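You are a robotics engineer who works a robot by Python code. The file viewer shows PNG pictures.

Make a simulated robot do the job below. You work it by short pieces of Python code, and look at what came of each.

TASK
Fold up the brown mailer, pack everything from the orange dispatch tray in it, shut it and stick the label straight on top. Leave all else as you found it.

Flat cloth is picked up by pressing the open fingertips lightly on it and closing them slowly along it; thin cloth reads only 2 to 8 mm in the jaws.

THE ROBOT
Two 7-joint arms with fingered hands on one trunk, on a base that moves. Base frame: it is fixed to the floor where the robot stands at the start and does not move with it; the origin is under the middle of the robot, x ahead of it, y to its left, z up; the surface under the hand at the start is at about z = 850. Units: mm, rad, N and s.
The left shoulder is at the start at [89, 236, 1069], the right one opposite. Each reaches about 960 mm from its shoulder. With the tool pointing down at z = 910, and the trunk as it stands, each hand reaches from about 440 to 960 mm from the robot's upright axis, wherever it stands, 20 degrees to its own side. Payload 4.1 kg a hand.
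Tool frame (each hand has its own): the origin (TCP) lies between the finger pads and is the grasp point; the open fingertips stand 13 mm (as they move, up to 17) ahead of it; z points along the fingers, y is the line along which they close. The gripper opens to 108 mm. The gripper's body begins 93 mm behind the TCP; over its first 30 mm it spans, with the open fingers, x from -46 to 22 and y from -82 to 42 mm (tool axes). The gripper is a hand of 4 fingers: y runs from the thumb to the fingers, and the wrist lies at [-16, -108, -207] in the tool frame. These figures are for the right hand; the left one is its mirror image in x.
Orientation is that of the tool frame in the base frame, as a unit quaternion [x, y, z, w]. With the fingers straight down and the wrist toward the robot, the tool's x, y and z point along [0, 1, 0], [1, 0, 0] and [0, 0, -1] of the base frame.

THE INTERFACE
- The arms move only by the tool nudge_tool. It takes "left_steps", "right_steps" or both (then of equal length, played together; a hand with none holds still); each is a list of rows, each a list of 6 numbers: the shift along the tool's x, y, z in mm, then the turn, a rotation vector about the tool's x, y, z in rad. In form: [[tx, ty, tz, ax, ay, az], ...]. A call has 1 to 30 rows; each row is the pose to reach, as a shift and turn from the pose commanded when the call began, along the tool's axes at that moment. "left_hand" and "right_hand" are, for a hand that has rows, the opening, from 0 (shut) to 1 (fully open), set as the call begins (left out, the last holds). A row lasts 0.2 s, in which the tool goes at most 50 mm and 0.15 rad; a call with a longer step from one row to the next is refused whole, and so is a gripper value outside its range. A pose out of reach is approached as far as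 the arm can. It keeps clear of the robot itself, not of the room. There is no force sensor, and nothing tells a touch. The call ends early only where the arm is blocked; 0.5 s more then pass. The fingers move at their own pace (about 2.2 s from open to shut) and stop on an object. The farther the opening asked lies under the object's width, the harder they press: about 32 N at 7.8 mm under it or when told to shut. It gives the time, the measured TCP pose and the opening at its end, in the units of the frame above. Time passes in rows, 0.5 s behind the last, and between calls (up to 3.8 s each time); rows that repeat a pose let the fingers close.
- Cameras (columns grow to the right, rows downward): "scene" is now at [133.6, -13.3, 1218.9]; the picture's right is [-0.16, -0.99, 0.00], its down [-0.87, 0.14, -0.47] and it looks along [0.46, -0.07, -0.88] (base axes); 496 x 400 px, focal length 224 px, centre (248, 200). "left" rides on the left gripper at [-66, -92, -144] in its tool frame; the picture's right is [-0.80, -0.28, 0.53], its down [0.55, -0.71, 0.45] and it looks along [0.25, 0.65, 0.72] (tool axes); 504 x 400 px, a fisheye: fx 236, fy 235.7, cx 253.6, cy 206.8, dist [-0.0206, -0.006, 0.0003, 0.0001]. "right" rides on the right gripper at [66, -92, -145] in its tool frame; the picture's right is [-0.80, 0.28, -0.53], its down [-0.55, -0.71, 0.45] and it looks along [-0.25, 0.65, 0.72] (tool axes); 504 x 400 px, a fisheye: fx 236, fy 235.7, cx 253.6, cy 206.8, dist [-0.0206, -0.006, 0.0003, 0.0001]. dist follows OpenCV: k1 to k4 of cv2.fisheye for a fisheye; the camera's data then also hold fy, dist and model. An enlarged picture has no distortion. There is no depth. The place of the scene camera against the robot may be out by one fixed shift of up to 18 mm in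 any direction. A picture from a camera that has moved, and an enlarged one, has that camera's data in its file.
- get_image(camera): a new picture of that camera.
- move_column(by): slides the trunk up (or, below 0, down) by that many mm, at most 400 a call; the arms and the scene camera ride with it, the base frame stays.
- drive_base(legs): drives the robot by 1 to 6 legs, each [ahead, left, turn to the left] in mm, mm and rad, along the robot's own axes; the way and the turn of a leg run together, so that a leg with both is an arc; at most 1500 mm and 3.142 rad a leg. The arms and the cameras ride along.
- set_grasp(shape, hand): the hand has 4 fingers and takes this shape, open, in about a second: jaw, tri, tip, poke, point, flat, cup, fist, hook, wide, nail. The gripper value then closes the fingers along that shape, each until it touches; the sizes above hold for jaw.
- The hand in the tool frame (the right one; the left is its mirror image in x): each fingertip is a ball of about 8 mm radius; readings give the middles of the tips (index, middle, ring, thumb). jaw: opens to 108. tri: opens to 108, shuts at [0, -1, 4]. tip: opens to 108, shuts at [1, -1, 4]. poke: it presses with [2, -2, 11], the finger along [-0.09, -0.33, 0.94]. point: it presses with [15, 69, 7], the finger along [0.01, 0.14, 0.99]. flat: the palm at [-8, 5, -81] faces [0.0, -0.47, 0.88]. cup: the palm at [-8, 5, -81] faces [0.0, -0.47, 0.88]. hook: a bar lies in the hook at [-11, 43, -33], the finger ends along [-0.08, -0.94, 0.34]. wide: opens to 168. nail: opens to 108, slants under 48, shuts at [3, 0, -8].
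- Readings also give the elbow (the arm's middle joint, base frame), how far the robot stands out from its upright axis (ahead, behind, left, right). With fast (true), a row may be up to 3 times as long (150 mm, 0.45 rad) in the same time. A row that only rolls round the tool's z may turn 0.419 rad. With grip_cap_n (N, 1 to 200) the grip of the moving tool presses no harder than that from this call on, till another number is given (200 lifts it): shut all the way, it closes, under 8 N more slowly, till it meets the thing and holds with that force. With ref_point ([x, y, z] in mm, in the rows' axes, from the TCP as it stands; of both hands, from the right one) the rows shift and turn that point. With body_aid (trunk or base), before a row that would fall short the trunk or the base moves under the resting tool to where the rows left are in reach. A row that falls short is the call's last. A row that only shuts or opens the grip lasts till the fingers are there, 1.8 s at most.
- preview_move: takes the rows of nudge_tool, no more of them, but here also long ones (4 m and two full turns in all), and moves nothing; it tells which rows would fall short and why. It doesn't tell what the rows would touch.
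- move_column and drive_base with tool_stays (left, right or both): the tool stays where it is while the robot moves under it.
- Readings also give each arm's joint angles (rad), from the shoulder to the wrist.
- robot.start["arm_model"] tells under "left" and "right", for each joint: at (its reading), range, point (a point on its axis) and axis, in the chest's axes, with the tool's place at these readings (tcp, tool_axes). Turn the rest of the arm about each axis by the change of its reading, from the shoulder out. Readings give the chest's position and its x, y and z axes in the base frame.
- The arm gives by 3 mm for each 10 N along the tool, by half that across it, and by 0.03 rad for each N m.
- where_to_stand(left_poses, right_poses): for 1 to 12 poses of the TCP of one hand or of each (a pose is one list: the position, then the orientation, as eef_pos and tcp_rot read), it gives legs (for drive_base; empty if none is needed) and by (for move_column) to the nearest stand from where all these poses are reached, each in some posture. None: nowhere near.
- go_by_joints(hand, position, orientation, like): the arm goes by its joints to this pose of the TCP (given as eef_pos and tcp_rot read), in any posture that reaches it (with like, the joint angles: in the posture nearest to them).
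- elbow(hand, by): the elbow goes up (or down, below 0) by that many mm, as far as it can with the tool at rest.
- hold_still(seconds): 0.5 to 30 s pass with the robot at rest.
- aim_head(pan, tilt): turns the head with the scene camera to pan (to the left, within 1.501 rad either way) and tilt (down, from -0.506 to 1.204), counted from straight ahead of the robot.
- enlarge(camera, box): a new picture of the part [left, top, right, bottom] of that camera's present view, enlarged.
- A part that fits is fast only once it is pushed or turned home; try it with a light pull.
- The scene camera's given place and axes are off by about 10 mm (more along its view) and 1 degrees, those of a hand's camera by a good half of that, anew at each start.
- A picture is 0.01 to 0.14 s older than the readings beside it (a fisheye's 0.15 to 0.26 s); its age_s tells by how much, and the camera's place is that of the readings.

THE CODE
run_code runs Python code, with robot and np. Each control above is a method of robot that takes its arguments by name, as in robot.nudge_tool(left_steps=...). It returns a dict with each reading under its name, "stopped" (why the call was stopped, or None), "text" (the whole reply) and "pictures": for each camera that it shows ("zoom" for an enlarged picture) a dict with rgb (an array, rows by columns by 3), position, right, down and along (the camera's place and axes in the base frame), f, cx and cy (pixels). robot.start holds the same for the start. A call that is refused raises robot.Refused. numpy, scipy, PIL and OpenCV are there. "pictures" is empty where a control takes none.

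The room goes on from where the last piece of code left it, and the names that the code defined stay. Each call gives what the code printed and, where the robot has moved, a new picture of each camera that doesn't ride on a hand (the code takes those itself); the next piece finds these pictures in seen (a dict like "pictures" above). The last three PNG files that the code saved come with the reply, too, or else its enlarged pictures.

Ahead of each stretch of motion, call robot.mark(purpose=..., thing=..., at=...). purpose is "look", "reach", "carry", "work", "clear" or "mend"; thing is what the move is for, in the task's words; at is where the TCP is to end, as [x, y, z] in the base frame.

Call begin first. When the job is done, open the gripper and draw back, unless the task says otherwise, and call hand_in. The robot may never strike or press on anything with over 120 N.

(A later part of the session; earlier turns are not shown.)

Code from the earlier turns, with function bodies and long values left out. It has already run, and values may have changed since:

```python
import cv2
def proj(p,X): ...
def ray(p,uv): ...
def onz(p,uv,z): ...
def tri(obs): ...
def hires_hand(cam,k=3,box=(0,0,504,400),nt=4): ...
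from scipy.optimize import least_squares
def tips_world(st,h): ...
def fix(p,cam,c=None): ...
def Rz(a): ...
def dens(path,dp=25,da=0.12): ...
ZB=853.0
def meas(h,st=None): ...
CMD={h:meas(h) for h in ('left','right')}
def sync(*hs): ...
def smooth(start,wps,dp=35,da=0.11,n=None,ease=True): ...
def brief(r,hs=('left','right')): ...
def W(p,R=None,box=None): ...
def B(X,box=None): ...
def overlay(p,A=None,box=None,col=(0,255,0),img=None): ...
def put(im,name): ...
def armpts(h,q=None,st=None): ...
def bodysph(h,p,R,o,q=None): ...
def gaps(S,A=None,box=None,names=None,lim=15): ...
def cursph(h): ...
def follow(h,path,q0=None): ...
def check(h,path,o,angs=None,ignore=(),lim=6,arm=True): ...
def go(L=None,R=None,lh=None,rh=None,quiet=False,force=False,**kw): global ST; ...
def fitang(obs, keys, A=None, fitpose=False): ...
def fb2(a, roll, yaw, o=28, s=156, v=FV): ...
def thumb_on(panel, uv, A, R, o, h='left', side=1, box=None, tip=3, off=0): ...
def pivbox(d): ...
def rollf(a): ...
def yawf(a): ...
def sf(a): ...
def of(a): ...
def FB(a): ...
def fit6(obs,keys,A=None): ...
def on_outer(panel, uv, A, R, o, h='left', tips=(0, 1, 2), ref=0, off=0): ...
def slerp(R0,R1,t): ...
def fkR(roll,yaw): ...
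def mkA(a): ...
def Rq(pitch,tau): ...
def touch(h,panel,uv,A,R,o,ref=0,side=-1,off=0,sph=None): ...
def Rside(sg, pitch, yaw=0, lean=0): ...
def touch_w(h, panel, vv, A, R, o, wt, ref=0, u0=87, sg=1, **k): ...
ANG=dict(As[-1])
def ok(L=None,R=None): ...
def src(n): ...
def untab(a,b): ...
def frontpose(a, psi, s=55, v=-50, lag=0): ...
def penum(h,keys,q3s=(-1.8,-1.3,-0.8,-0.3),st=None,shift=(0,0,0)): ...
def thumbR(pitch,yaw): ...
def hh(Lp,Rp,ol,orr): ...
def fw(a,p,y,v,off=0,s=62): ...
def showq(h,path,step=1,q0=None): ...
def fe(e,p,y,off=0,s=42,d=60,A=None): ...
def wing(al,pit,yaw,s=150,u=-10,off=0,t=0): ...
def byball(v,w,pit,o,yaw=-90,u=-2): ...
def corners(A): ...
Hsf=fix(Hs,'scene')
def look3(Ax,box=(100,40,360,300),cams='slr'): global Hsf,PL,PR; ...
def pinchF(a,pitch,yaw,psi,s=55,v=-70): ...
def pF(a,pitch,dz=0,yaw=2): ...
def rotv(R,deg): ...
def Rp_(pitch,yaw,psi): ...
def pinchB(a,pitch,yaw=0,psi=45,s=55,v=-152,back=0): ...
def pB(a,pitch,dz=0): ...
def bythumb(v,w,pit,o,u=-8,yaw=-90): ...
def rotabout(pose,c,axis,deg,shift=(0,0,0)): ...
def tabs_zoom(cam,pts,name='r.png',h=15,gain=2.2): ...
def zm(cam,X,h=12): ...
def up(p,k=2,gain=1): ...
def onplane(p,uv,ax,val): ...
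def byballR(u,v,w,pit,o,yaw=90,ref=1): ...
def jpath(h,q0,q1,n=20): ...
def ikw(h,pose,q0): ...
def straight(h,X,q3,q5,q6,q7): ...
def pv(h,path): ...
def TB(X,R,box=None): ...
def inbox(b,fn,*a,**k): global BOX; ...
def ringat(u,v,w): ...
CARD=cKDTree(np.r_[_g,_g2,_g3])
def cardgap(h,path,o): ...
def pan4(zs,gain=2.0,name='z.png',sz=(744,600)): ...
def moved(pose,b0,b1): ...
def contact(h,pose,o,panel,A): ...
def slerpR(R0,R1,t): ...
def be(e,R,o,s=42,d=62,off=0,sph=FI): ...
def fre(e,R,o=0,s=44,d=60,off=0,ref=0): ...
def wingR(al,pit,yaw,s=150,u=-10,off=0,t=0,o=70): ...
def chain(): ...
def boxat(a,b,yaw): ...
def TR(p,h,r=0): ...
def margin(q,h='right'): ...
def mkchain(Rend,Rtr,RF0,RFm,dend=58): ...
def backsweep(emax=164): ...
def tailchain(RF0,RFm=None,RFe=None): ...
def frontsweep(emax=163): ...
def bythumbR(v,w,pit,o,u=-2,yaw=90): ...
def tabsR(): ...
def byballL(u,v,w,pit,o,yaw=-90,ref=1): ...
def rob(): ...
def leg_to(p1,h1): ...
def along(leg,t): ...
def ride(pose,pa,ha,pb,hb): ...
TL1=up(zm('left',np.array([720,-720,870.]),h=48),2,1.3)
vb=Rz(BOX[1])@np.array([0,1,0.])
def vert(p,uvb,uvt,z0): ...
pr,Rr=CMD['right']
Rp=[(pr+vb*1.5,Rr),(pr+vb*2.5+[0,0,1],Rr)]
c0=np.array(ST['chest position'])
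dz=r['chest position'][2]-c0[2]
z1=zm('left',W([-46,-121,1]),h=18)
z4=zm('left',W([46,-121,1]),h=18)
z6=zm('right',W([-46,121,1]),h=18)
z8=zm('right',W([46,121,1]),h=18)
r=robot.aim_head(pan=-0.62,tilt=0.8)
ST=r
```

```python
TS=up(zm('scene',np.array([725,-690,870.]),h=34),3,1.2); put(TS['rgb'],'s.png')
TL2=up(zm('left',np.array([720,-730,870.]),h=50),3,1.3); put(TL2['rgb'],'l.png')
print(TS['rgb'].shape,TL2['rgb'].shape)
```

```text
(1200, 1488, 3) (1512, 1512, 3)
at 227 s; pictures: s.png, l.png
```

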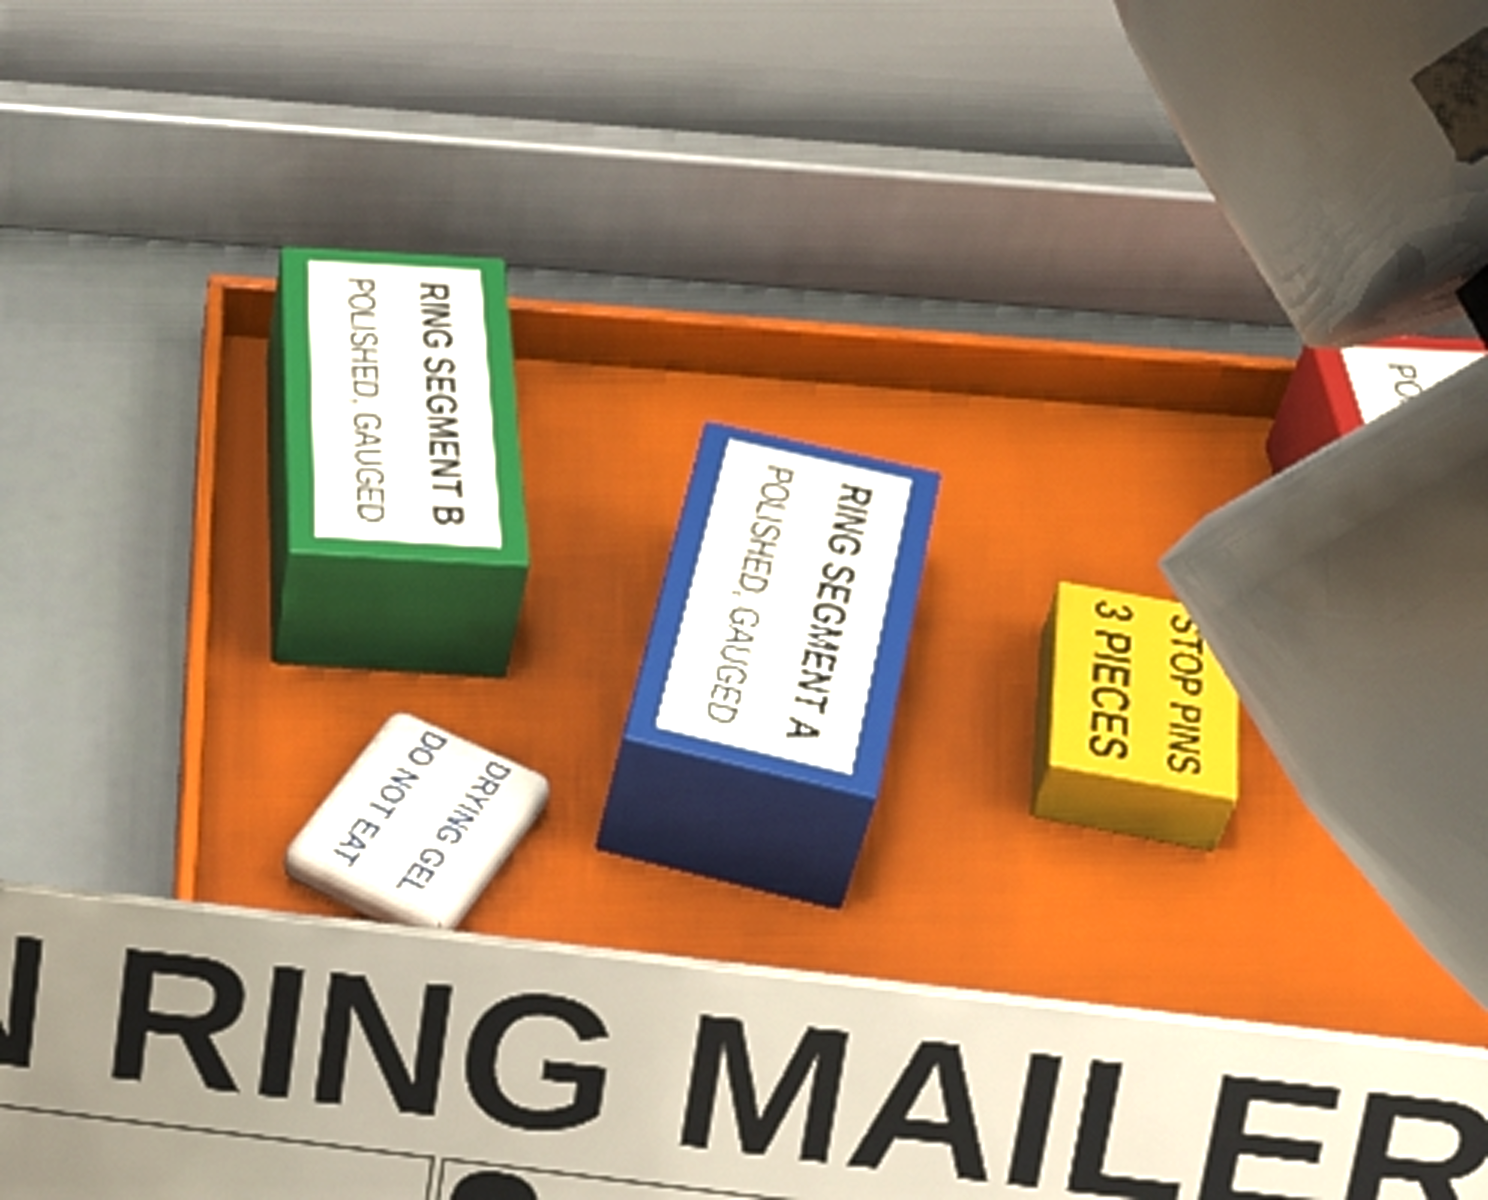

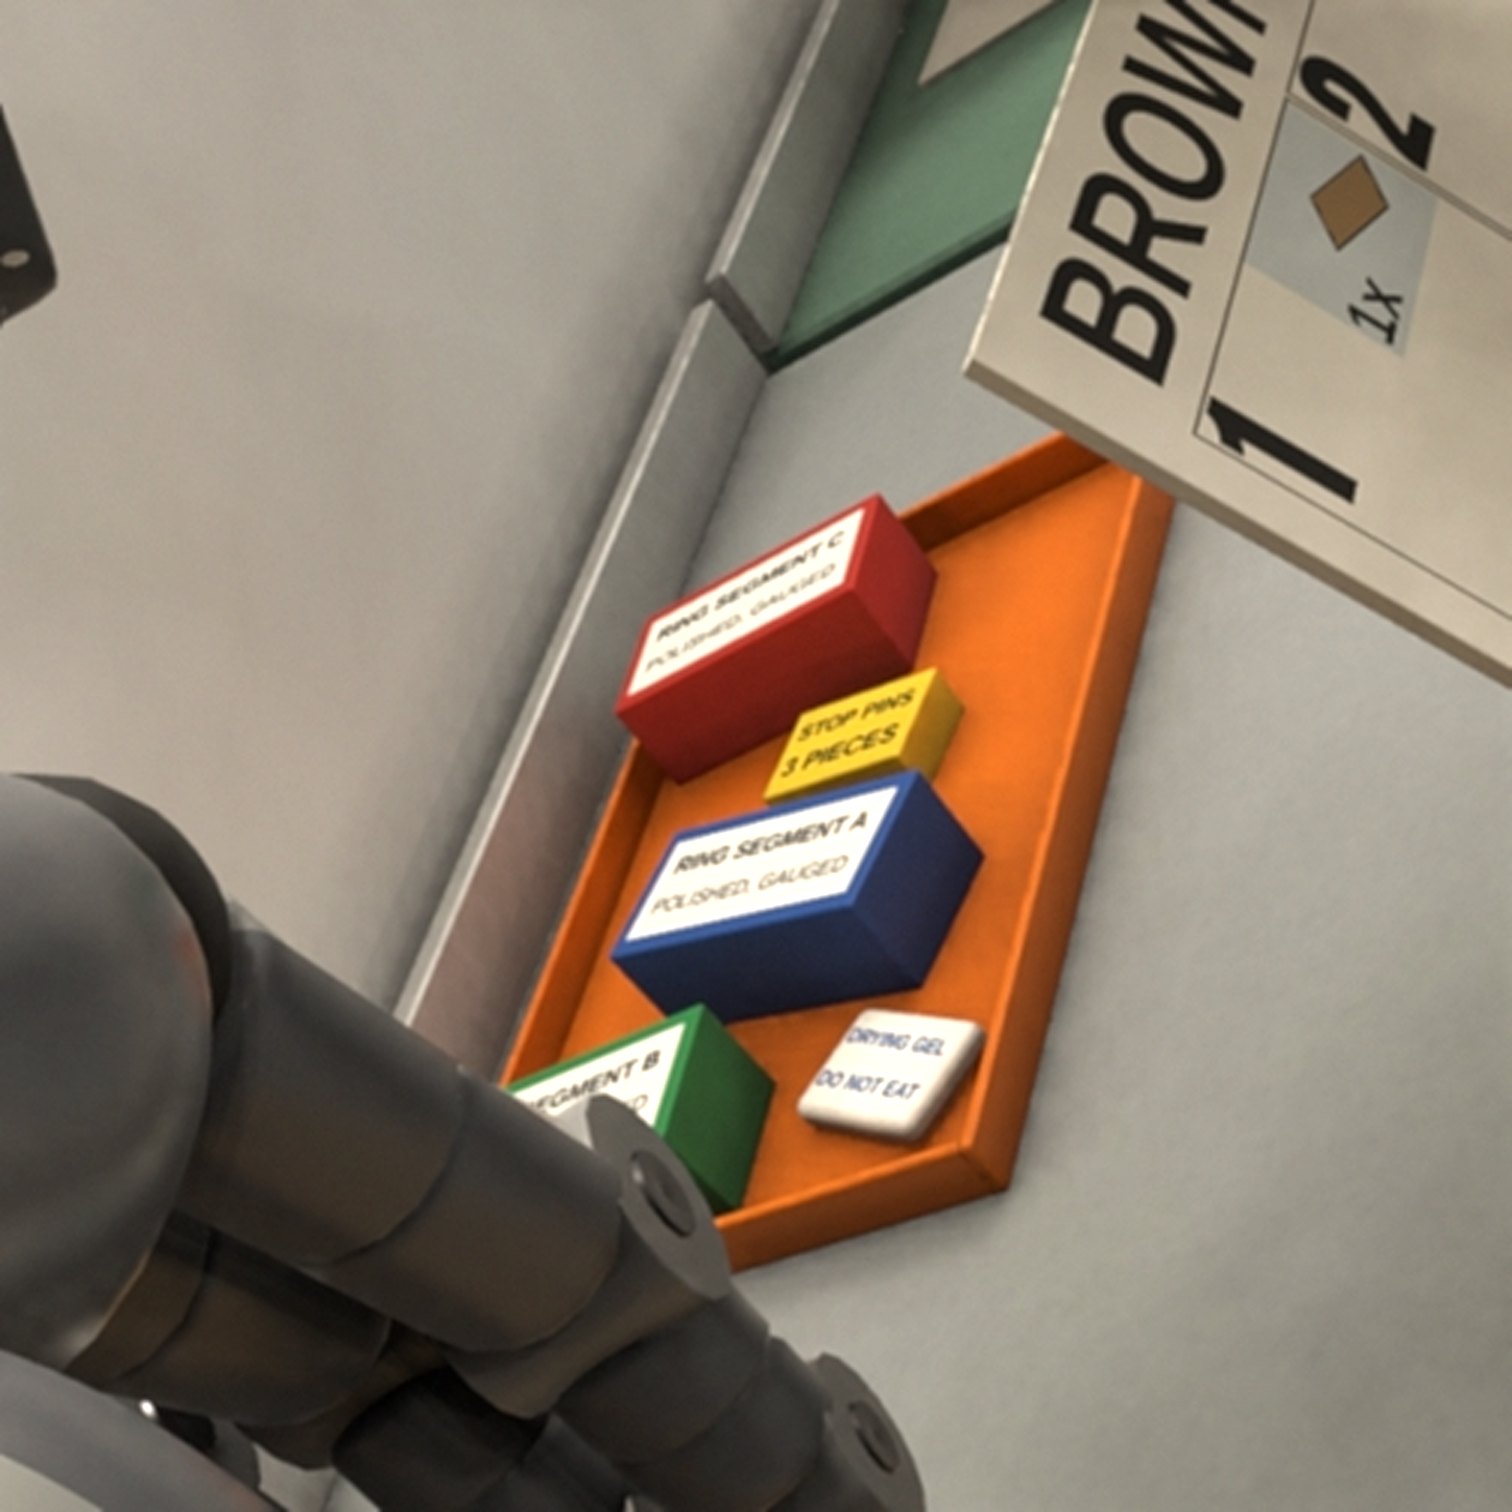

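```python
def corner(x,sx,sy,top):  # x: cx,cy,yaw,L,Wd,z0,H
    return np.array([x[0],x[1],x[5]])+Rz(x[2])@np.array([sx*x[3]/2,sy*x[4]/2,top*x[6]])
def fitbox(obs,x0):
    f=lambda x: np.r_[np.concatenate([proj(p,corner(x,*c))-uv for p,c,uv in obs]),(x[5]-854)*0.5]
    s=least_squares(f,x0); print(s.x.round(1),'res',np.abs(s.fun).max().round(1)); return s.x
FL,FR,NL,NR=(1,1),(1,-1),(-1,1),(-1,-1)
T_=lambda c:c+(1,); B_=lambda c:c+(0,)
IT={}
IT['blue']=fitbox([(TS,T_(FL),(705,422)),(TS,T_(FR),(941,472)),(TS,T_(NL),(625,737)),(TS,T_(NR),(875,796)),(TS,B_(NL),(597,847)),(TS,B_(NR),(841,909)),
 (TL2,T_(NR),(915,771)),(TL2,T_(NL),(851,903)),(TL2,T_(FL),(611,957)),(TL2,T_(FR),(668,832)),(TL2,B_(NR),(984,857)),(TL2,B_(NL),(921,986))],[705,-680,-10,100,50,854,36])
IT['green']=fitbox([(TS,T_(FL),(283,248)),(TS,T_(FR),(504,259)),(TS,T_(NL),(290,550)),(TS,T_(NR),(528,564)),(TS,B_(NL),(273,662)),(TS,B_(NR),(506,676)),
 (TL2,T_(NR),(701,1004)),(TL2,B_(NR),(776,1085)),(TL2,B_(NL),(738,1212))],[770,-605,0,100,50,854,36])
IT['red']=fitbox([(TS,B_(FL),(1267,448)),(TS,T_(FL),(1309,337)),(TL2,T_(NR),(877,494)),(TL2,T_(NL),(846,595)),(TL2,T_(FL),(616,712)),(TL2,T_(FR),(641,612)),(TL2,B_(NR),(937,571)),(TL2,B_(NL),(912,668)),(TL2,B_(FL),(680,780))],[750,-850,0,100,50,854,36])
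IT['yellow']=fitbox([(TS,T_(FL),(1059,582)),(TS,T_(NL),(1050,765)),(TS,T_(NR),(1236,799)),(TS,B_(NL),(1034,813)),(TS,B_(NR),(1214,849)),(TL2,T_(NR),(934,668)),(TL2,T_(FR),(800,705)),(TL2,T_(FL),(765,798)),(TL2,T_(NL),(906,761)),(TL2,B_(NR),(964,709))],[700,-770,0,55,40,854,17])
IT['gel']=fitbox([(TS,T_(FL),(400,708)),(TS,T_(FR),(553,783)),(TS,T_(NR),(445,935)),(TS,T_(NL),(282,858)),(TL2,T_(FR),(866,1006)),(TL2,T_(NR),(986,1020)),(TL2,T_(NL),(912,1127)),(TL2,T_(FL),(795,1107))],[660,-610,-30,50,40,854,8])
print('card',tri([(TL2,(972,362)),(Hsf,(894,577))]))
print('tray',onz(TS,(210,275),870).round(),onz(TL2,(962,1148),870).round(),onz(TL2,(1007,1188),851).round(),onz(TS,(1300,360),870).round(),onz(TL2,(1060,435),870).round())
```

```text
[ 707.6 -688.4  -14.7  106.8   52.7  855.    36. ] res 9.1
[ 768.4 -606.2   -0.5  107.5   53.   854.9   36.4] res 6.4
[ 752.9 -846.2   -1.4  107.3   53.   855.9   35.3] res 6.6
[ 705.3 -771.   -11.5   58.4   39.4  855.8   15.8] res 15.5
[ 660.3 -609.3  -29.6   54.7   38.5  854.     9.3] res 7.6
card (array([ 418.925, -401.2  , 1114.769]), [0.7650742754208667, 0.7650742754206028])
tray [ 836. -565.  870.] [ 617. -554.  870.] [ 616. -555.  851.] [ 825. -828.  870.] [ 641. -890.  870.]
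at 227 s; pictures: none, as the robot has not moved
```

```python
print('start elbow',robot.start['right_elbow'],robot.start['right_eef_pos'],robot.start['right_joint angles'])
def armsph(h,p,R,o,q):
    S=bodysph(h,p,R,o,q); pts=armpts(h,q)[2]
    return np.r_[S,[np.r_[pts[1]*(1-t)+pts[3]*t,62] for t in np.linspace(0,1,9)]]
def cardgap(h,path,o,q0=None,full=False):
    qs=follow(h,path,q0); out=[]
    for (p,R),(q,e) in zip(path,qs):
        S=armsph(h,p,R,o,q); out.append((CARD.query(S[:,:3])[0]-S[:,3]).min())
    return (np.round(out),qs) if full else np.round(out)
def down(x,y,z,yaw): return np.array([x,y,z],float),thumbR(90,yaw)
def simstand(px,py,hd,cz):
    global ST
    S0=ST; ST=dict(ST); c0=np.array(S0['chest position']); A0=np.array(S0['chest axes']); h0=np.degrees(np.arctan2(A0[0][1],A0[0][0]))
    Q=Rz(hd-h0); c1=np.array([px,py,cz]); ST['chest position']=c1.tolist(); ST['chest axes']=(A0@Q.T).tolist()
    cur=(c1+Q@(CMD['right'][0]-c0),Q@CMD['right'][1]); q=None
    try:
        for n,v,yo in (('blue',55,0),('green',0,0),('red',-55,0),('yellow',-60,0),('gel',0,0)):
            x=IT[n]; zt=x[5]+x[6]-(10 if x[6]>20 else 0); yw=x[2]+yo
            P=dens([cur,down(560,-420,1060,5),down(x[0],x[1],1000,yw),down(x[0],x[1],zt,yw)],40,0.13)
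            g,qs=cardgap('right',P,108,q,True); q=qs[-1][0]; el=armpts('right',q)[2][3]
            pl=W((0,v,30),thumbR(90,0)); P2=dens([P[-1],down(x[0],x[1],1000,yw),down(560,-420,1060,5),W((0,v,150),thumbR(90,0)),pl],40,0.13)
            g2,qs2=cardgap('right',P2,108,q,True)
            print('  ',n,'gap',g.min(),g2.min(),'ikerr',round(max(e for _,e in qs),1),round(max(e for _,e in qs2),1),'q',q.round(1),'elb',el.round(),'place q',qs2[-1][0].round(1))
            q=qs2[-1][0]; cur=W((0,v,150),thumbR(90,0))
    finally: ST=S0
for s in [(-81,-530,40.2,1330),(-55,-387,28,1430),(-55,-387,28,1370),(-100,-400,28,1400)]:
    print(s); simstand(*s)
```

```text
start elbow [291.5, -558.5, 1111.2] [503.2, -248.1, 1022.2] [1.171, 1.337, -0.501, 2.14, -1.768, 1.695, -2.147]
(-81, -530, 40.2, 1330)
   blue gap 48.0 45.0 ikerr 5.3 0.0 q [ 1.1  1.5 -1.8  1.5 -2.3  0.7 -1.3] elb [ 478. -829. 1359.] place q [ 1.4  0.1 -1.7  0.8 -2.1  1.1 -1.5]
   green gap 45.0 45.0 ikerr 0.0 0.0 q [ 1.1  1.3 -1.8  1.3 -2.1  0.5 -1.7] elb [ 500. -778. 1334.] place q [ 1.4  0.2 -1.8  1.  -2.2  1.1 -1.4]
   red gap 45.0 44.0 ikerr 0.0 0.0 q [ 0.4  1.6 -1.2  1.1 -1.5  0.2 -2.6] elb [ 417. -919. 1323.] place q [ 1.5  0.4 -1.8  1.2 -2.2  1.1 -1.3]
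   yellow gap 44.0 44.0 ikerr 0.0 0.0 q [ 0.9  1.6 -1.7  1.5 -2.4  0.5 -1.4] elb [ 450. -875. 1358.] place q [ 1.5  0.4 -1.8  1.3 -2.2  1.1 -1.2]
   gel gap 44.0 45.0 ikerr 0.0 0.0 q [ 1.2  1.3 -1.9  1.6 -2.3  1.  -0.9] elb [ 506. -758. 1341.] place q [ 1.4  0.2 -1.8  1.  -2.2  1.1 -1.3]
(-55, -387, 28, 1430)
   blue gap 61.0 45.0 ikerr 0.0 0.0 q [ 0.7  1.3 -1.5  1.2 -2.4  0.5 -1.5] elb [ 430. -782. 1356.] place q [ 1.4 -0.  -2.   1.  -2.2  1.  -1.2]
   green gap 45.0 45.0 ikerr 0.0 0.0 q [ 1.   1.1 -1.8  0.9 -2.1  0.3 -1.9] elb [ 475. -701. 1353.] place q [ 1.4  0.1 -2.   1.2 -2.3  1.  -1.1]
   red gap 19.0 19.0 ikerr 111.6 111.6 q [ 0.2  1.  -0.1  0.4 -1.6  0.5 -3. ] elb [ 355. -789. 1226.] place q [ 1.4  0.2 -2.1  1.4 -2.4  1.  -1. ]
   yellow gap 44.0 44.0 ikerr 0.0 0.0 q [ 0.6  1.3 -1.5  1.1 -2.3  0.3 -1.8] elb [ 410. -805. 1352.] place q [ 1.4  0.2 -2.1  1.4 -2.4  1.  -1. ]
   gel gap 44.0 45.0 ikerr 0.0 0.0 q [ 1.1  1.1 -2.   1.4 -2.5  0.8 -0.9] elb [ 482. -694. 1371.] place q [ 1.4  0.1 -2.   1.2 -2.3  1.  -1.1]
(-55, -387, 28, 1370)
   blue gap 61.0 45.0 ikerr 0.0 0.0 q [ 0.9  1.4 -1.7  1.4 -2.4  0.6 -1.5] elb [ 433. -790. 1355.] place q [ 1.5  0.1 -1.9  1.2 -2.2  1.1 -1.2]
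   green gap 45.0 45.0 ikerr 0.0 0.0 q [ 1.1  1.2 -1.8  1.1 -2.1  0.4 -1.9] elb [ 472. -726. 1342.] place q [ 1.5  0.2 -2.   1.4 -2.3  1.1 -1.1]
   red gap 27.0 26.0 ikerr 64.7 64.4 q [ 0.1  1.2 -0.3  0.7 -1.6  0.5 -3. ] elb [ 339. -838. 1213.] place q [ 1.5  0.3 -2.   1.5 -2.3  1.1 -1. ]
   yellow gap 44.0 44.0 ikerr 0.0 0.0 q [ 0.8  1.5 -1.7  1.2 -2.2  0.3 -1.7] elb [ 414. -814. 1353.] place q [ 1.5  0.3 -2.   1.5 -2.3  1.1 -1. ]
   gel gap 44.0 45.0 ikerr 0.0 0.0 q [ 1.1  1.2 -1.9  1.5 -2.4  0.9 -1. ] elb [ 476. -721. 1357.] place q [ 1.5  0.2 -2.   1.4 -2.3  1.1 -1.1]
(-100, -400, 28, 1400)
   blue gap 59.0 45.0 ikerr 0.0 0.0 q [ 1.   1.2 -1.8  1.1 -2.2  0.4 -1.6] elb [ 414. -759. 1353.] place q [ 1.4  0.  -1.9  0.9 -2.2  1.  -1.3]
   green gap 45.0 45.0 ikerr 0.0 0.0 q [ 1.   1.1 -1.8  0.8 -1.6  0.3 -2.4] elb [ 433. -703. 1316.] place q [ 1.4  0.2 -2.   1.1 -2.3  1.  -1.2]
   red gap 12.0 12.0 ikerr 129.3 129.3 q [ 0.4  1.  -0.1  0.2 -1.6  0.6 -3. ] elb [ 359. -764. 1221.] place q [ 1.4  0.3 -2.   1.3 -2.3  1.  -1.1]
   yellow gap 44.0 44.0 ikerr 0.0 0.0 q [ 0.9  1.3 -1.8  0.9 -1.7  0.2 -2.1] elb [ 396. -784. 1343.] place q [ 1.4  0.3 -2.   1.3 -2.3  1.  -1.1]
   gel gap 44.0 45.0 ikerr 0.0 0.0 q [ 1.1  1.1 -1.9  1.3 -2.3  0.8 -1.1] elb [ 442. -699. 1355.] place q [ 1.4  0.2 -2.   1.1 -2.2  1.  -1.2]
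at 227 s; pictures: none, as the robot has not moved
```

```python
PL=fix(hires_hand('left',2),'left'); PR=fix(hires_hand('right',2),'right'); put(overlay(PL,ANG),'l.png'); put(overlay(PR,ANG),'r.png')
print('upstand',onz(TS,(100,236),851).round(),onz(TS,(1200,325),851).round())
def itemgrasp(n,zc,dx=-9):
    x=IT[n]; R=thumbR(90,x[2]); return np.array([x[0],x[1],zc])-R@np.array([dx,0,0]),R
g=itemgrasp('blue',1010)
Lp=smooth(CMD['left'],[W((-110,60,265),thumbR(84,-74)),W((-140,230,260),thumbR(82,-58))],dp=40)
Rp=smooth(CMD['right'],[W((-22,-200,208),thumbR(92,72)),down(580,-420,1075,40),down(680,-620,1045,2),g],dp=40,da=0.13)
print(len(Lp),len(Rp),ok(Lp+[Lp[-1]]*(len(Rp)-len(Lp)),Rp))
gp,qs=cardgap('right',Rp,54,full=True); print(gp,qs[-1][0].round(2)); check('right',Rp,54,lim=25); check('left',Lp,50,lim=25); hh(Lp,Rp,50,54)
```

```text
upstand [ 873. -538.  851.] [ 859. -816.  851.]
10 19 OK
[103.  92.  86.  82.  65.  58.  61.  72.  85.  90.  97. 105. 114. 126. 140. 158. 165. 167. 169.] [ 1.32  1.7  -1.83  1.68 -2.13  0.86 -1.55]
right 19 rows; tight: {'ik': (np.float64(-6.9), 0, 4)} | q end [ 1.32  1.7  -1.83  1.68 -2.13  0.86 -1.55] elbow y -877.0 -456.0
left 10 rows; tight: {} | q end [ 0.83  1.03 -0.5   1.61  1.86 -1.35 -0.82] elbow y 19.0 76.0
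hand-hand [ 13.  46. 100. 157. 218. 282. 348. 416. 469. 504. 527. 553. 580. 608. 637. 666. 692. 715. 726.]
at 227 s; pictures: scene, l.png, r.png
```

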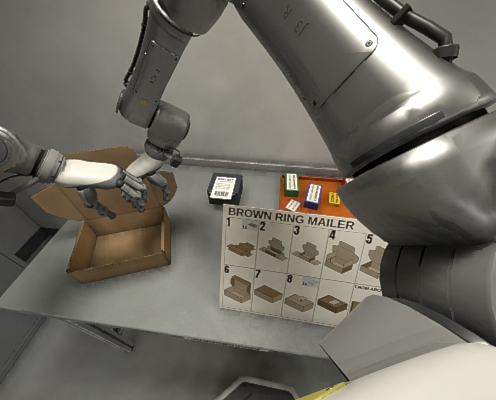

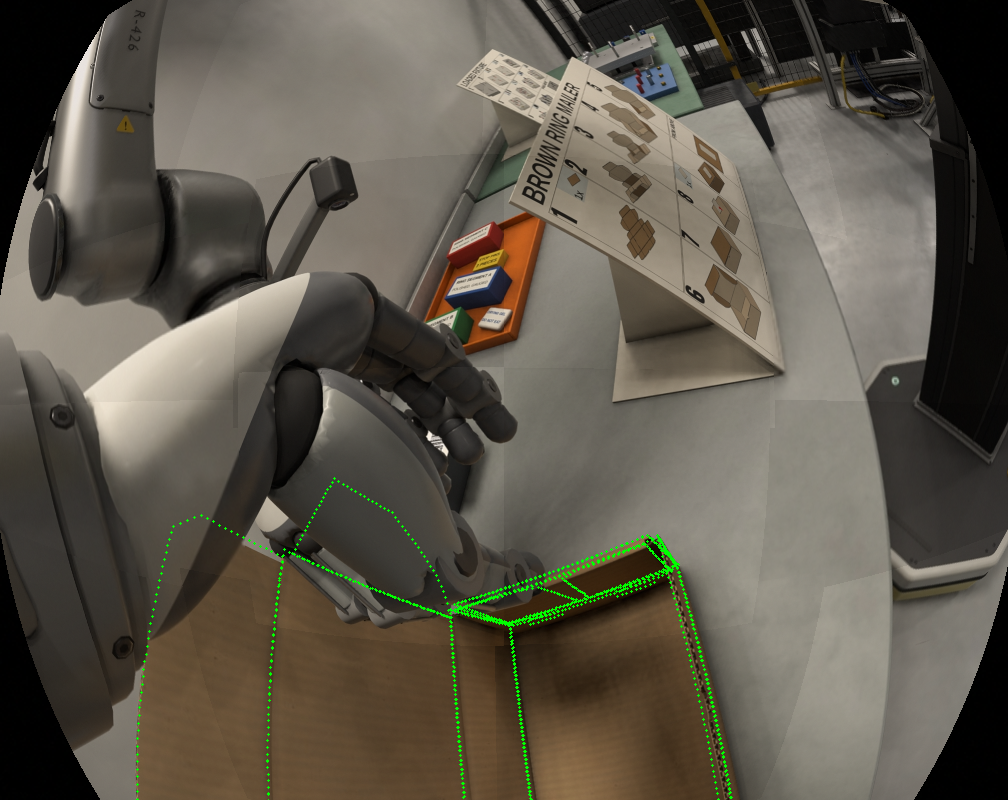

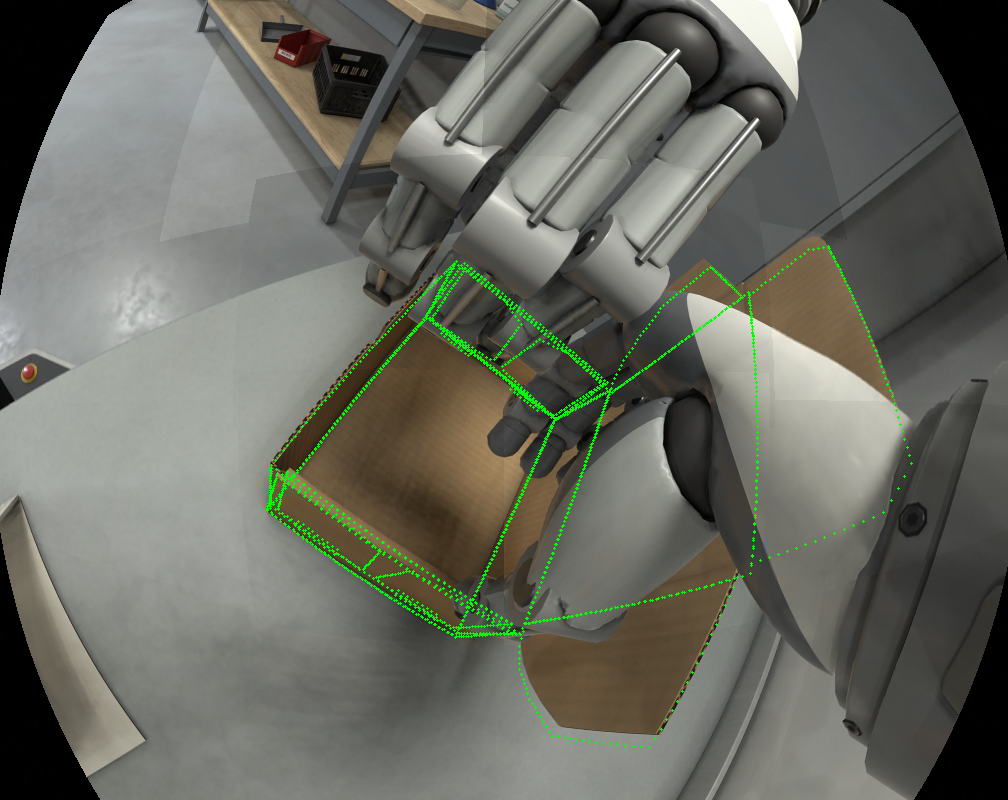

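```python
robot.mark(purpose='reach',thing='blue ring segment A in the orange dispatch tray',at=[float(x) for x in itemgrasp('blue',881)[0]])
go(Lp,Rp[:10],rh=1.0)
assert ST['right_elbow'][2]>1280
go(None,Rp[10:])
r=robot.set_grasp(shape='wide',hand='right'); ST=r; print(r['right_fingertips'],r['right_opening'],r['t'])
print(CARD.query(armsph('right',*meas('right'),108,np.array(ST['right_joint angles']))[:,:3])[0].min())
PR=fix(hires_hand('right',2),'right')
def drawitems(P,names=None,img=None):
    im=(P['rgb'] if img is None else img).copy()
    for n in names or IT:
        x=IT[n]; cs=[(1,1),(1,-1),(-1,-1),(-1,1)]
        for i in range(4):
            for a,b in ((cs[i]+(1,),cs[(i+1)%4]+(1,)),(cs[i]+(0,),cs[i]+(1,))):
                for t in np.linspace(0,1,14):
                    u,v=proj(P,corner(x,*a)*(1-t)+corner(x,*b)*t)
                    if 0<=u<im.shape[1] and 0<=v<im.shape[0]: cv2.circle(im,(int(u),int(v)),1,(255,0,255),-1)
    return im
put(drawitems(PR),'r.png')
```

```text
t 230.4 chest z 1331.9
left tcp [ 226.1  108.1 1116.9] dev [-0.6 -0.9  3.9] rot dev [-0.005  0.001  0.007] open 48.7 q [ 0.8   1.   -0.42  1.62  1.82 -1.4  -0.79] elb [-177.   70. 1227.]
right tcp [ 572.6 -406.1 1070.9] dev [-0.   2.5 -4. ] rot dev [0.009 0.005 0.006] open 105.6 q [ 2.05  1.26 -2.45  1.94 -2.15  0.44 -1.71] elb [ 471. -709. 1531.]
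t 232.7 chest z 1331.9
left tcp [ 227.7  107.  1116.4] dev [ 1.  -2.   3.4] rot dev [-0.005  0.001  0.007] open 48.7 q [ 0.8   1.   -0.42  1.62  1.82 -1.4  -0.79] elb [-173.   69. 1228.]
right tcp [ 712.8 -677.9 1005.2] dev [ 2.9  1.8 -4.8] rot dev [0.014 0.001 0.009] open 105.6 q [ 1.55  1.66 -2.13  1.67 -2.13  0.77 -1.48] elb [ 450. -858. 1445.]
[[9.7, 90.7, -19.6], [-8.9, 88.5, -16.2], [-28.0, 90.9, -20.9], [-9.9, -89.8, -15.9]] 165.3 233.6
219.92334749501046
at 234 s; pictures: scene, r.png
```

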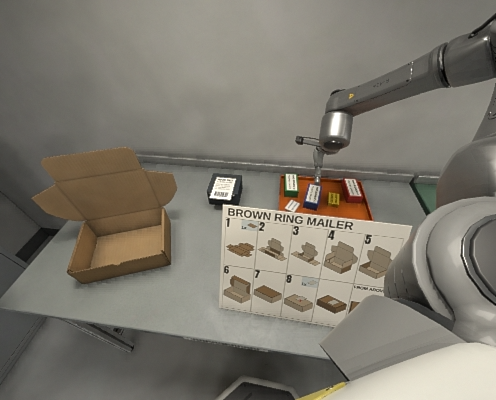

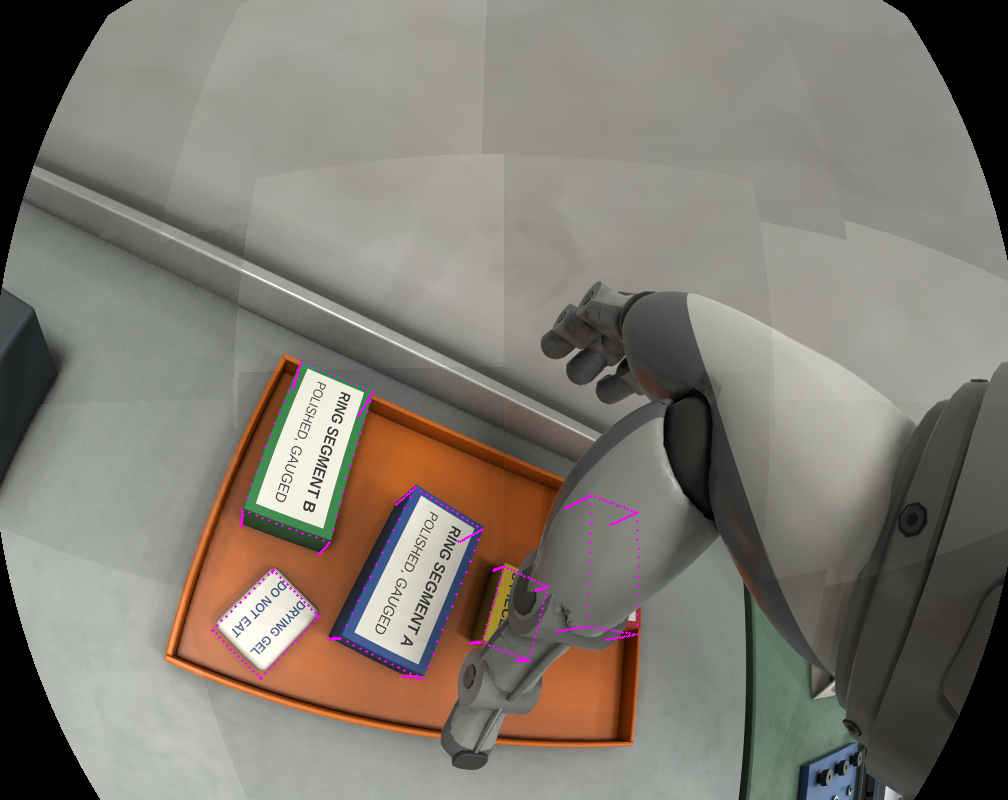

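```python
OFF=meas('right')[0]-CMD['right'][0]; print(OFF)
def cor(P): return P[0]-OFF,P[1]
IT['blue'][:2]+=[0.5,0.5]
Rp=smooth(CMD['right'],[cor(itemgrasp('blue',912))],dp=32)
go(None,Rp,rh=128/168)
print(ST['right_fingertips'],ST['right_opening']); x=IT['blue']
print(((tips_world(ST,'right')-[x[0],x[1],0])@Rz(x[2])).round(1))
PR=fix(hires_hand('right',2),'right'); put(drawitems(PR),'r.png')
```

```text
[ 3.028  1.753 -4.5  ]
t 235.5 chest z 1331.2
left tcp [ 227.6  107.3 1116.2] dev [ 0.9 -1.7  3.2] rot dev [-0.005  0.001  0.007] open 48.7 q [ 0.81  1.   -0.42  1.62  1.82 -1.41 -0.79] elb [-177.   71. 1228.]
right tcp [ 709.6 -676.2  909.5] dev [ 2.3  4.7 -7. ] rot dev [0.01  0.003 0.005] open 127.7 q [ 1.36  1.48 -2.14  1.58 -2.3   0.68 -1.2 ] elb [ 483. -812. 1400.]
[[9.0, 69.5, -2.1], [-10.1, 71.1, -2.4], [-27.0, 71.7, -5.9], [-7.4, -68.6, -3.0]] 127.7
[[ 68.   21.  911.3]
 [ 69.7   1.9 911.4]
 [ 70.4 -15.  914.8]
 [-70.    3.9 912.8]]
at 236 s; pictures: scene, r.png
```

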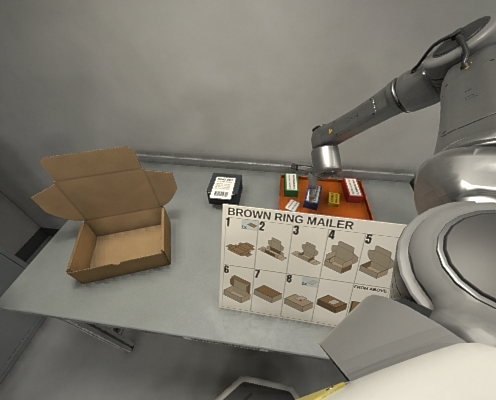

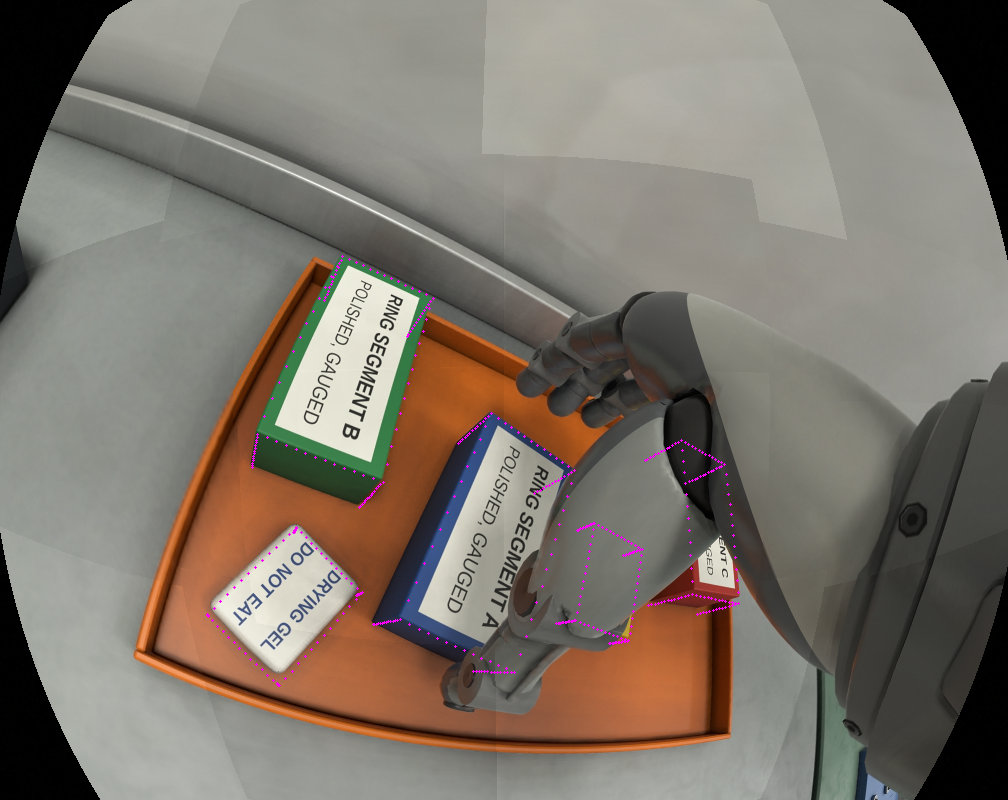

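```python
def rel(h,target):
    """commanded pose that brings the measured TCP to target, given the present offset"""
    return target[0]-(meas(h)[0]-CMD[h][0]),target[1]
G=rel('right',itemgrasp('blue',880))
go(None,smooth(CMD['right'],[G],n=2),quiet=True)
go(None,[G]*3,rh=0)
print(ST['right_fingertips']); x=IT['blue']; print(((tips_world(ST,'right')-[x[0],x[1],0])@Rz(x[2])).round(1))
pm,Rm=meas('right'); HELD=Rm.T@(np.array([x[0],x[1],x[5]])-pm); print('item bottom centre in tool',HELD.round(1))
def place_pose(u,v,w,yaw=0):
    X,R=W((u,v,w),thumbR(90,yaw)); return X-R@HELD,R
def carry(startpose,end,zl=985):
    p=startpose[0]
    return smooth(startpose,[(p+[0,0,45],startpose[1]),(np.array([p[0]-25,p[1]+45,zl]),slerpR(startpose[1],end[1],0.1)),(np.array([605,-440,1045.]),slerpR(startpose[1],end[1],0.5)),(np.array([485,-260,1040.]),slerpR(startpose[1],end[1],0.85)),end],dp=42,da=0.13)
Hv=place_pose(0,57,100)
Rp=carry(CMD['right'],Hv); gp,qs=cardgap('right',Rp,108,full=True); print(len(Rp),ok(R=Rp),gp); check('right',Rp,108,lim=25); hh([CMD['left']],Rp[-4:],50,108)
```

```text
t 238.7 chest z 1330.8
left tcp [ 227.2  107.4 1116.1] dev [ 0.5 -1.6  3.1] rot dev [-0.005  0.001  0.007] open 48.7 q [ 0.81  1.   -0.42  1.62  1.82 -1.41 -0.79] elb [-174.   69. 1227.]
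right tcp [ 710.5 -678.   883.9] dev [ 2.4  5.9 -3.1] rot dev [ 0.016 -0.001  0.002] open 103.2 q [ 1.29  1.43 -2.12  1.53 -2.35  0.65 -1.13] elb [ 488. -802. 1379.]
[[8.1, 63.6, 3.1], [-9.4, 57.7, 3.6], [-27.0, 58.4, 0.2], [-8.0, -61.6, 0.2]]
[[ 63.4  18.4 880.7]
 [ 57.5   0.9 880. ]
 [ 58.3 -16.7 883.1]
 [-61.8   2.  883.8]]
item bottom centre in tool [-10.6   0.2  28.7]
21 OK [140. 144. 135. 127. 123. 119. 114. 102.  93.  73.  54.  57.  70.  95. 127. 162. 190. 181. 175. 162. 158.]
right 21 rows; tight: {'lid': (23.6, 24, 20)} | q end [ 1.57  0.16 -1.64  0.89 -2.05  1.22 -1.52] elbow y -848.0 -349.0
hand-hand [114.  75.  39.  23.]
at 239 s; pictures: scene
```

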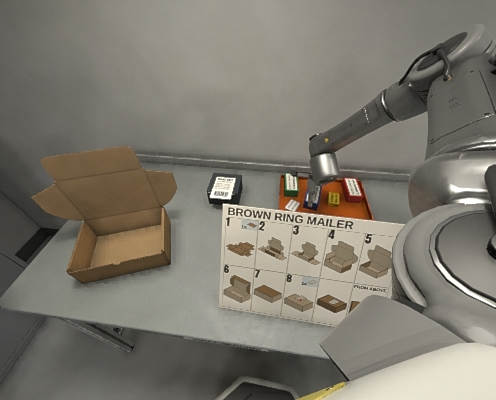

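```python
robot.mark(purpose='carry',thing='blue ring segment A',at=[float(x) for x in place_pose(0,57,1)[0]])
go(None,Rp)
print(ST['right_fingertips'])
def heldbox(n):
    pm,Rm=meas('right'); c=pm+Rm@HELD; x=IT[n].copy(); x[0],x[1],x[5]=c; x[2]=np.degrees(np.arctan2(Rm[1,1],Rm[0,1])); return x
IT['blue']=heldbox('blue'); print(B(IT['blue'][[0,1,5]]).round(1))
PR=fix(hires_hand('right',2),'right'); put(drawitems(PR,['blue'],overlay(PR,ANG)),'r.png')
PL=fix(hires_hand('left',2),'left'); put(drawitems(PL,['blue'],overlay(PL,ANG)),'l.png')
```

```text
t 243.4 chest z 1331.0
left tcp [ 227.   109.2 1116.2] dev [0.3 0.2 3.2] rot dev [-0.006  0.     0.007] open 48.7 q [ 0.8   1.   -0.42  1.63  1.82 -1.4  -0.78] elb [-177.   68. 1230.]
right tcp [404.    1.4 983.5] dev [-5.4  4.3  1.8] rot dev [0.002 0.003 0.006] open 103.2 q [ 1.61  0.16 -1.72  0.92 -1.98  1.18 -1.48] elb [ 364. -345. 1337.]
[[9.0, 60.6, 4.1], [-9.8, 58.1, 5.3], [-27.0, 58.4, 0.2], [-7.4, -62.1, 1.1]]
[ -3.8  62.9 101.8]
at 243 s; pictures: scene, r.png, l.png
```

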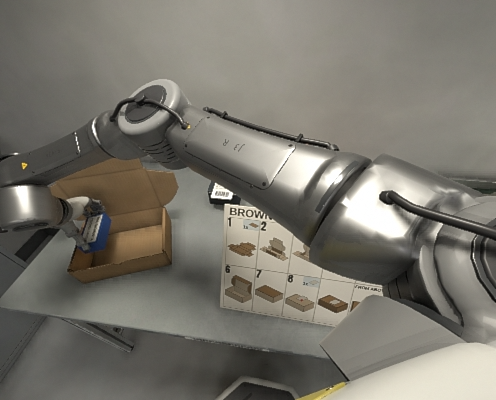

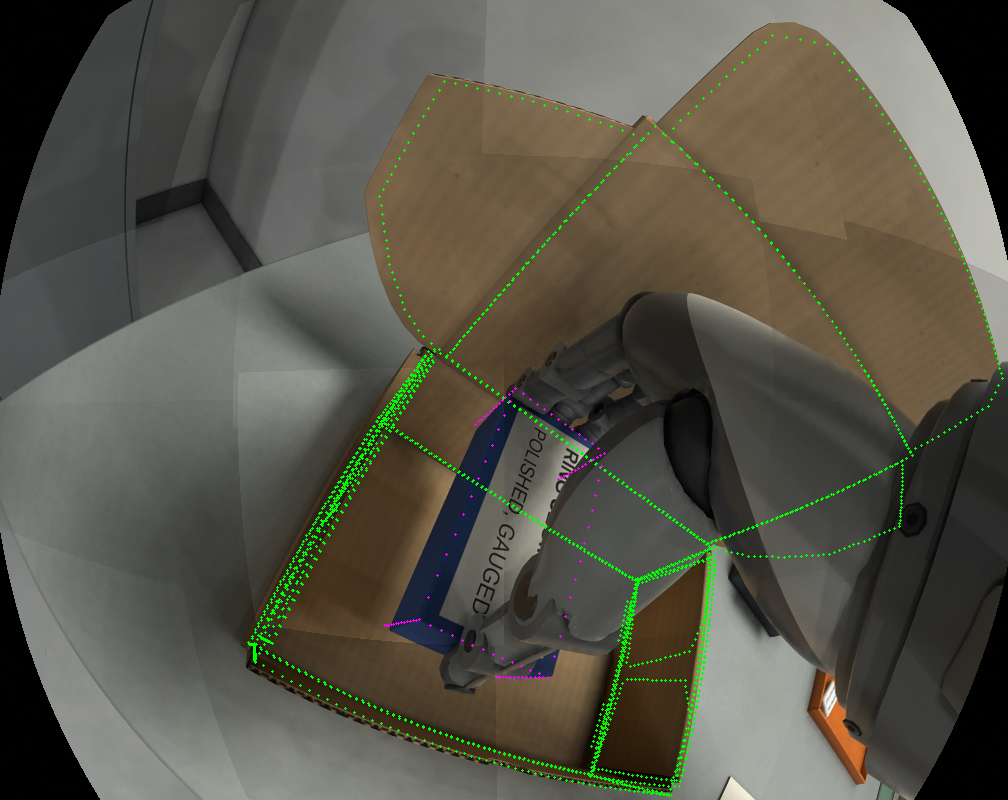

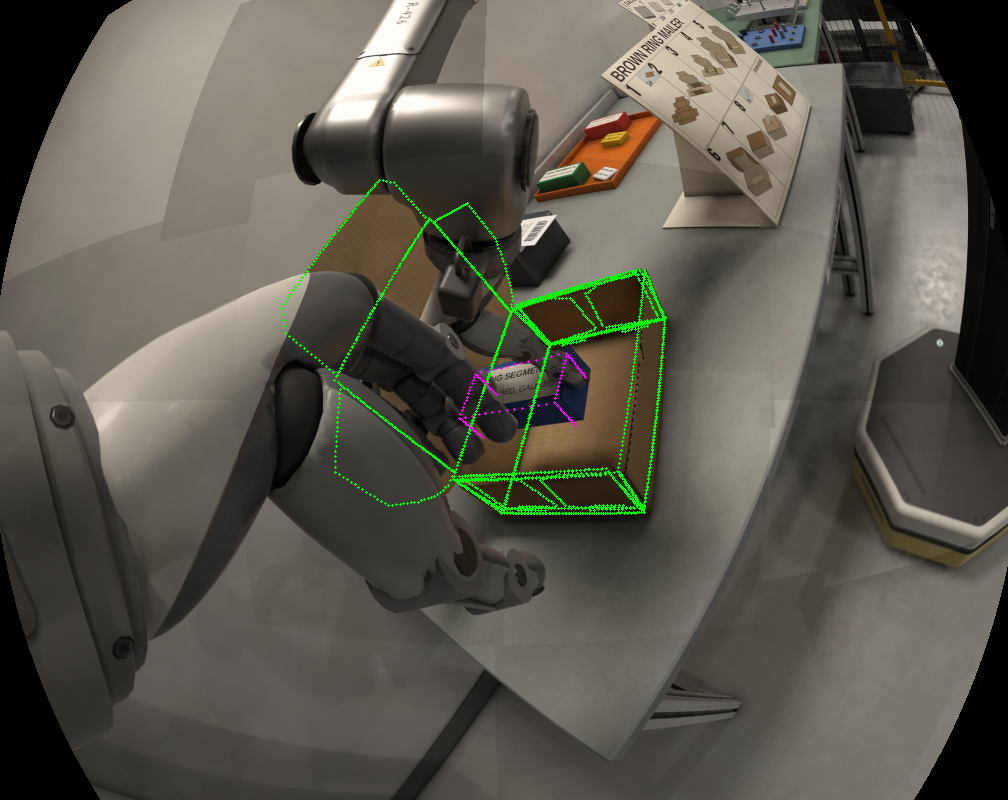

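```python
obs=[(PR,'front',(-169,125),(250,667)),(PR,'back',(169,125),(425,349)),(PR,'base',(87,-119.5),(632,583)),(PR,'base',(87,119.5),(385,428)),(PR,'front',(-169,-125),(671,793)),(PR,'fL',(306.5,190.5),(430,73)),(PR,'fL',(243,190.5),(365,192)),(PR,'lid',(339,117),(645,116)),
(PL,'base',(-87,128),(647,516)),(PL,'base',(87,128),(502,516)),(PL,'base',(-87,-125),(667,320)),(PL,'front',(-169,-125),(647,271))]
A,b=fit6(obs,['front','lid'],ANG); BOX=b
sync('right')
HELD=HELD+[0,-1.5,2]
Pd=place_pose(1,57,0.0)
Rp=smooth(CMD['right'],[place_pose(1,57,62),place_pose(1,57,14)],n=4)+[place_pose(1,57,4),Pd]
print([gaps(bodysph('right',*p,116),lim=14) for p in Rp[-1:]])
go(None,Rp)
print(B(tips_world(ST,'right')).round(1))
```

```text
{'front': 87.2, 'lid': 4.1} xy [426.9 -66.4] yaw 18.6 dz,pitch,roll [ 0.7 -1.3 -0.6] res [-2. -1.  1.  2.  0. -6. -2. -2. -0.  2. -0.  1.  1.  2.  1. -1.  2. -1.  2. -1. -1.  0. -2.  0.]
[{}]
t 245.1 chest z 1331.6
left tcp [ 226.8  108.9 1116.3] dev [ 0.1 -0.1  3.3] rot dev [-0.006  0.     0.007] open 48.7 q [ 0.8   1.   -0.42  1.63  1.82 -1.4  -0.79] elb [-177.   68. 1230.]
right tcp [409.7  -2.3 884.7] dev [ 2.2 -0.7  1. ] rot dev [0.005 0.007 0.   ] open 103.2 q [ 1.46  0.05 -1.78  0.72 -2.05  1.05 -1.49] elb [ 344. -341. 1268.]
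[[ 64.7  75.3  27.4]
 [ 62.2  56.5  26.1]
 [ 61.8  40.1  29.5]
 [-57.9  58.8  30.8]]
at 245 s; pictures: scene
```

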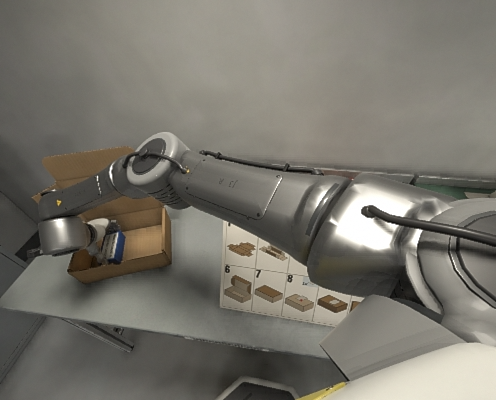

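```python
IT['blue']=heldbox('blue')
def itemgrasp(n,zc,dx=-9,pit=90,yo=0):
    x=IT[n]; R=thumbR(pit,x[2]+yo); return np.array([x[0],x[1],zc])-Rz(x[2]+yo)@np.array([0,dx,0]),R
def back(start,end,hold=1):
    p=start[0]; ub=Rz(BOX[1])@np.array([1,0,0.]); vb=Rz(BOX[1])@np.array([0,1,0.]); zt=max(p[2]+60,ZB+120)
    w=[(np.array([p[0],p[1],zt-30]),start[1]),(np.r_[(p-vb*35-ub*4)[:2],zt+25],start[1]),(np.array([485,-260,1040.]),slerpR(start[1],end[1],0.2)),(np.array([605,-440,1045.]),slerpR(start[1],end[1],0.6)),(np.array([end[0][0]-20,end[0][1]+35,end[0][2]+62]),slerpR(start[1],end[1],0.95)),end]
    return [start]*hold+smooth(start,w,dp=44,da=0.13)
E=itemgrasp('green',916,pit=88)
Rp=back(CMD['right'],E); gp,qs=cardgap('right',Rp,108,full=True); print(len(Rp),ok(R=Rp),gp.min()); check('right',Rp,120,lim=14)
robot.mark(purpose='reach',thing='green ring segment B in the orange dispatch tray',at=[float(x) for x in itemgrasp('green',883)[0]])
go(None,Rp,rh=124/168)
x=IT['green']; print(((tips_world(ST,'right')-[x[0],x[1],0])@Rz(x[2])).round(1))
PR=fix(hires_hand('right',2),'right'); put(drawitems(PR),'r.png')
PL=fix(hires_hand('left',2),'left'); put(drawitems(PL,['blue'],overlay(PL,ANG)),'l.png')
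```

```text
22 OK 48.0
right 22 rows; tight: {} | q end [ 1.21  1.37 -1.86  1.34 -2.19  0.58 -1.6 ] elbow y -785.0 -335.0
t 251.2 chest z 1332.9
left tcp [ 226.7  108.8 1115.9] dev [ 0.  -0.2  2.9] rot dev [-0.005  0.001  0.007] open 48.7 q [ 0.8   1.   -0.42  1.62  1.82 -1.4  -0.79] elb [-176.   70. 1228.]
right tcp [ 773.9 -599.3  910.3] dev [ 5.4 -2.1 -5.7] rot dev [0.004 0.002 0.004] open 123.6 q [ 1.34  1.31 -2.1   1.32 -2.18  0.49 -1.49] elb [ 506. -752. 1380.]
[[ 75.5  16.  912.1]
 [ 74.4  -2.1 912. ]
 [ 74.6 -21.1 915.8]
 [-63.7  -1.5 911.4]]
at 251 s; pictures: scene, r.png, l.png
```

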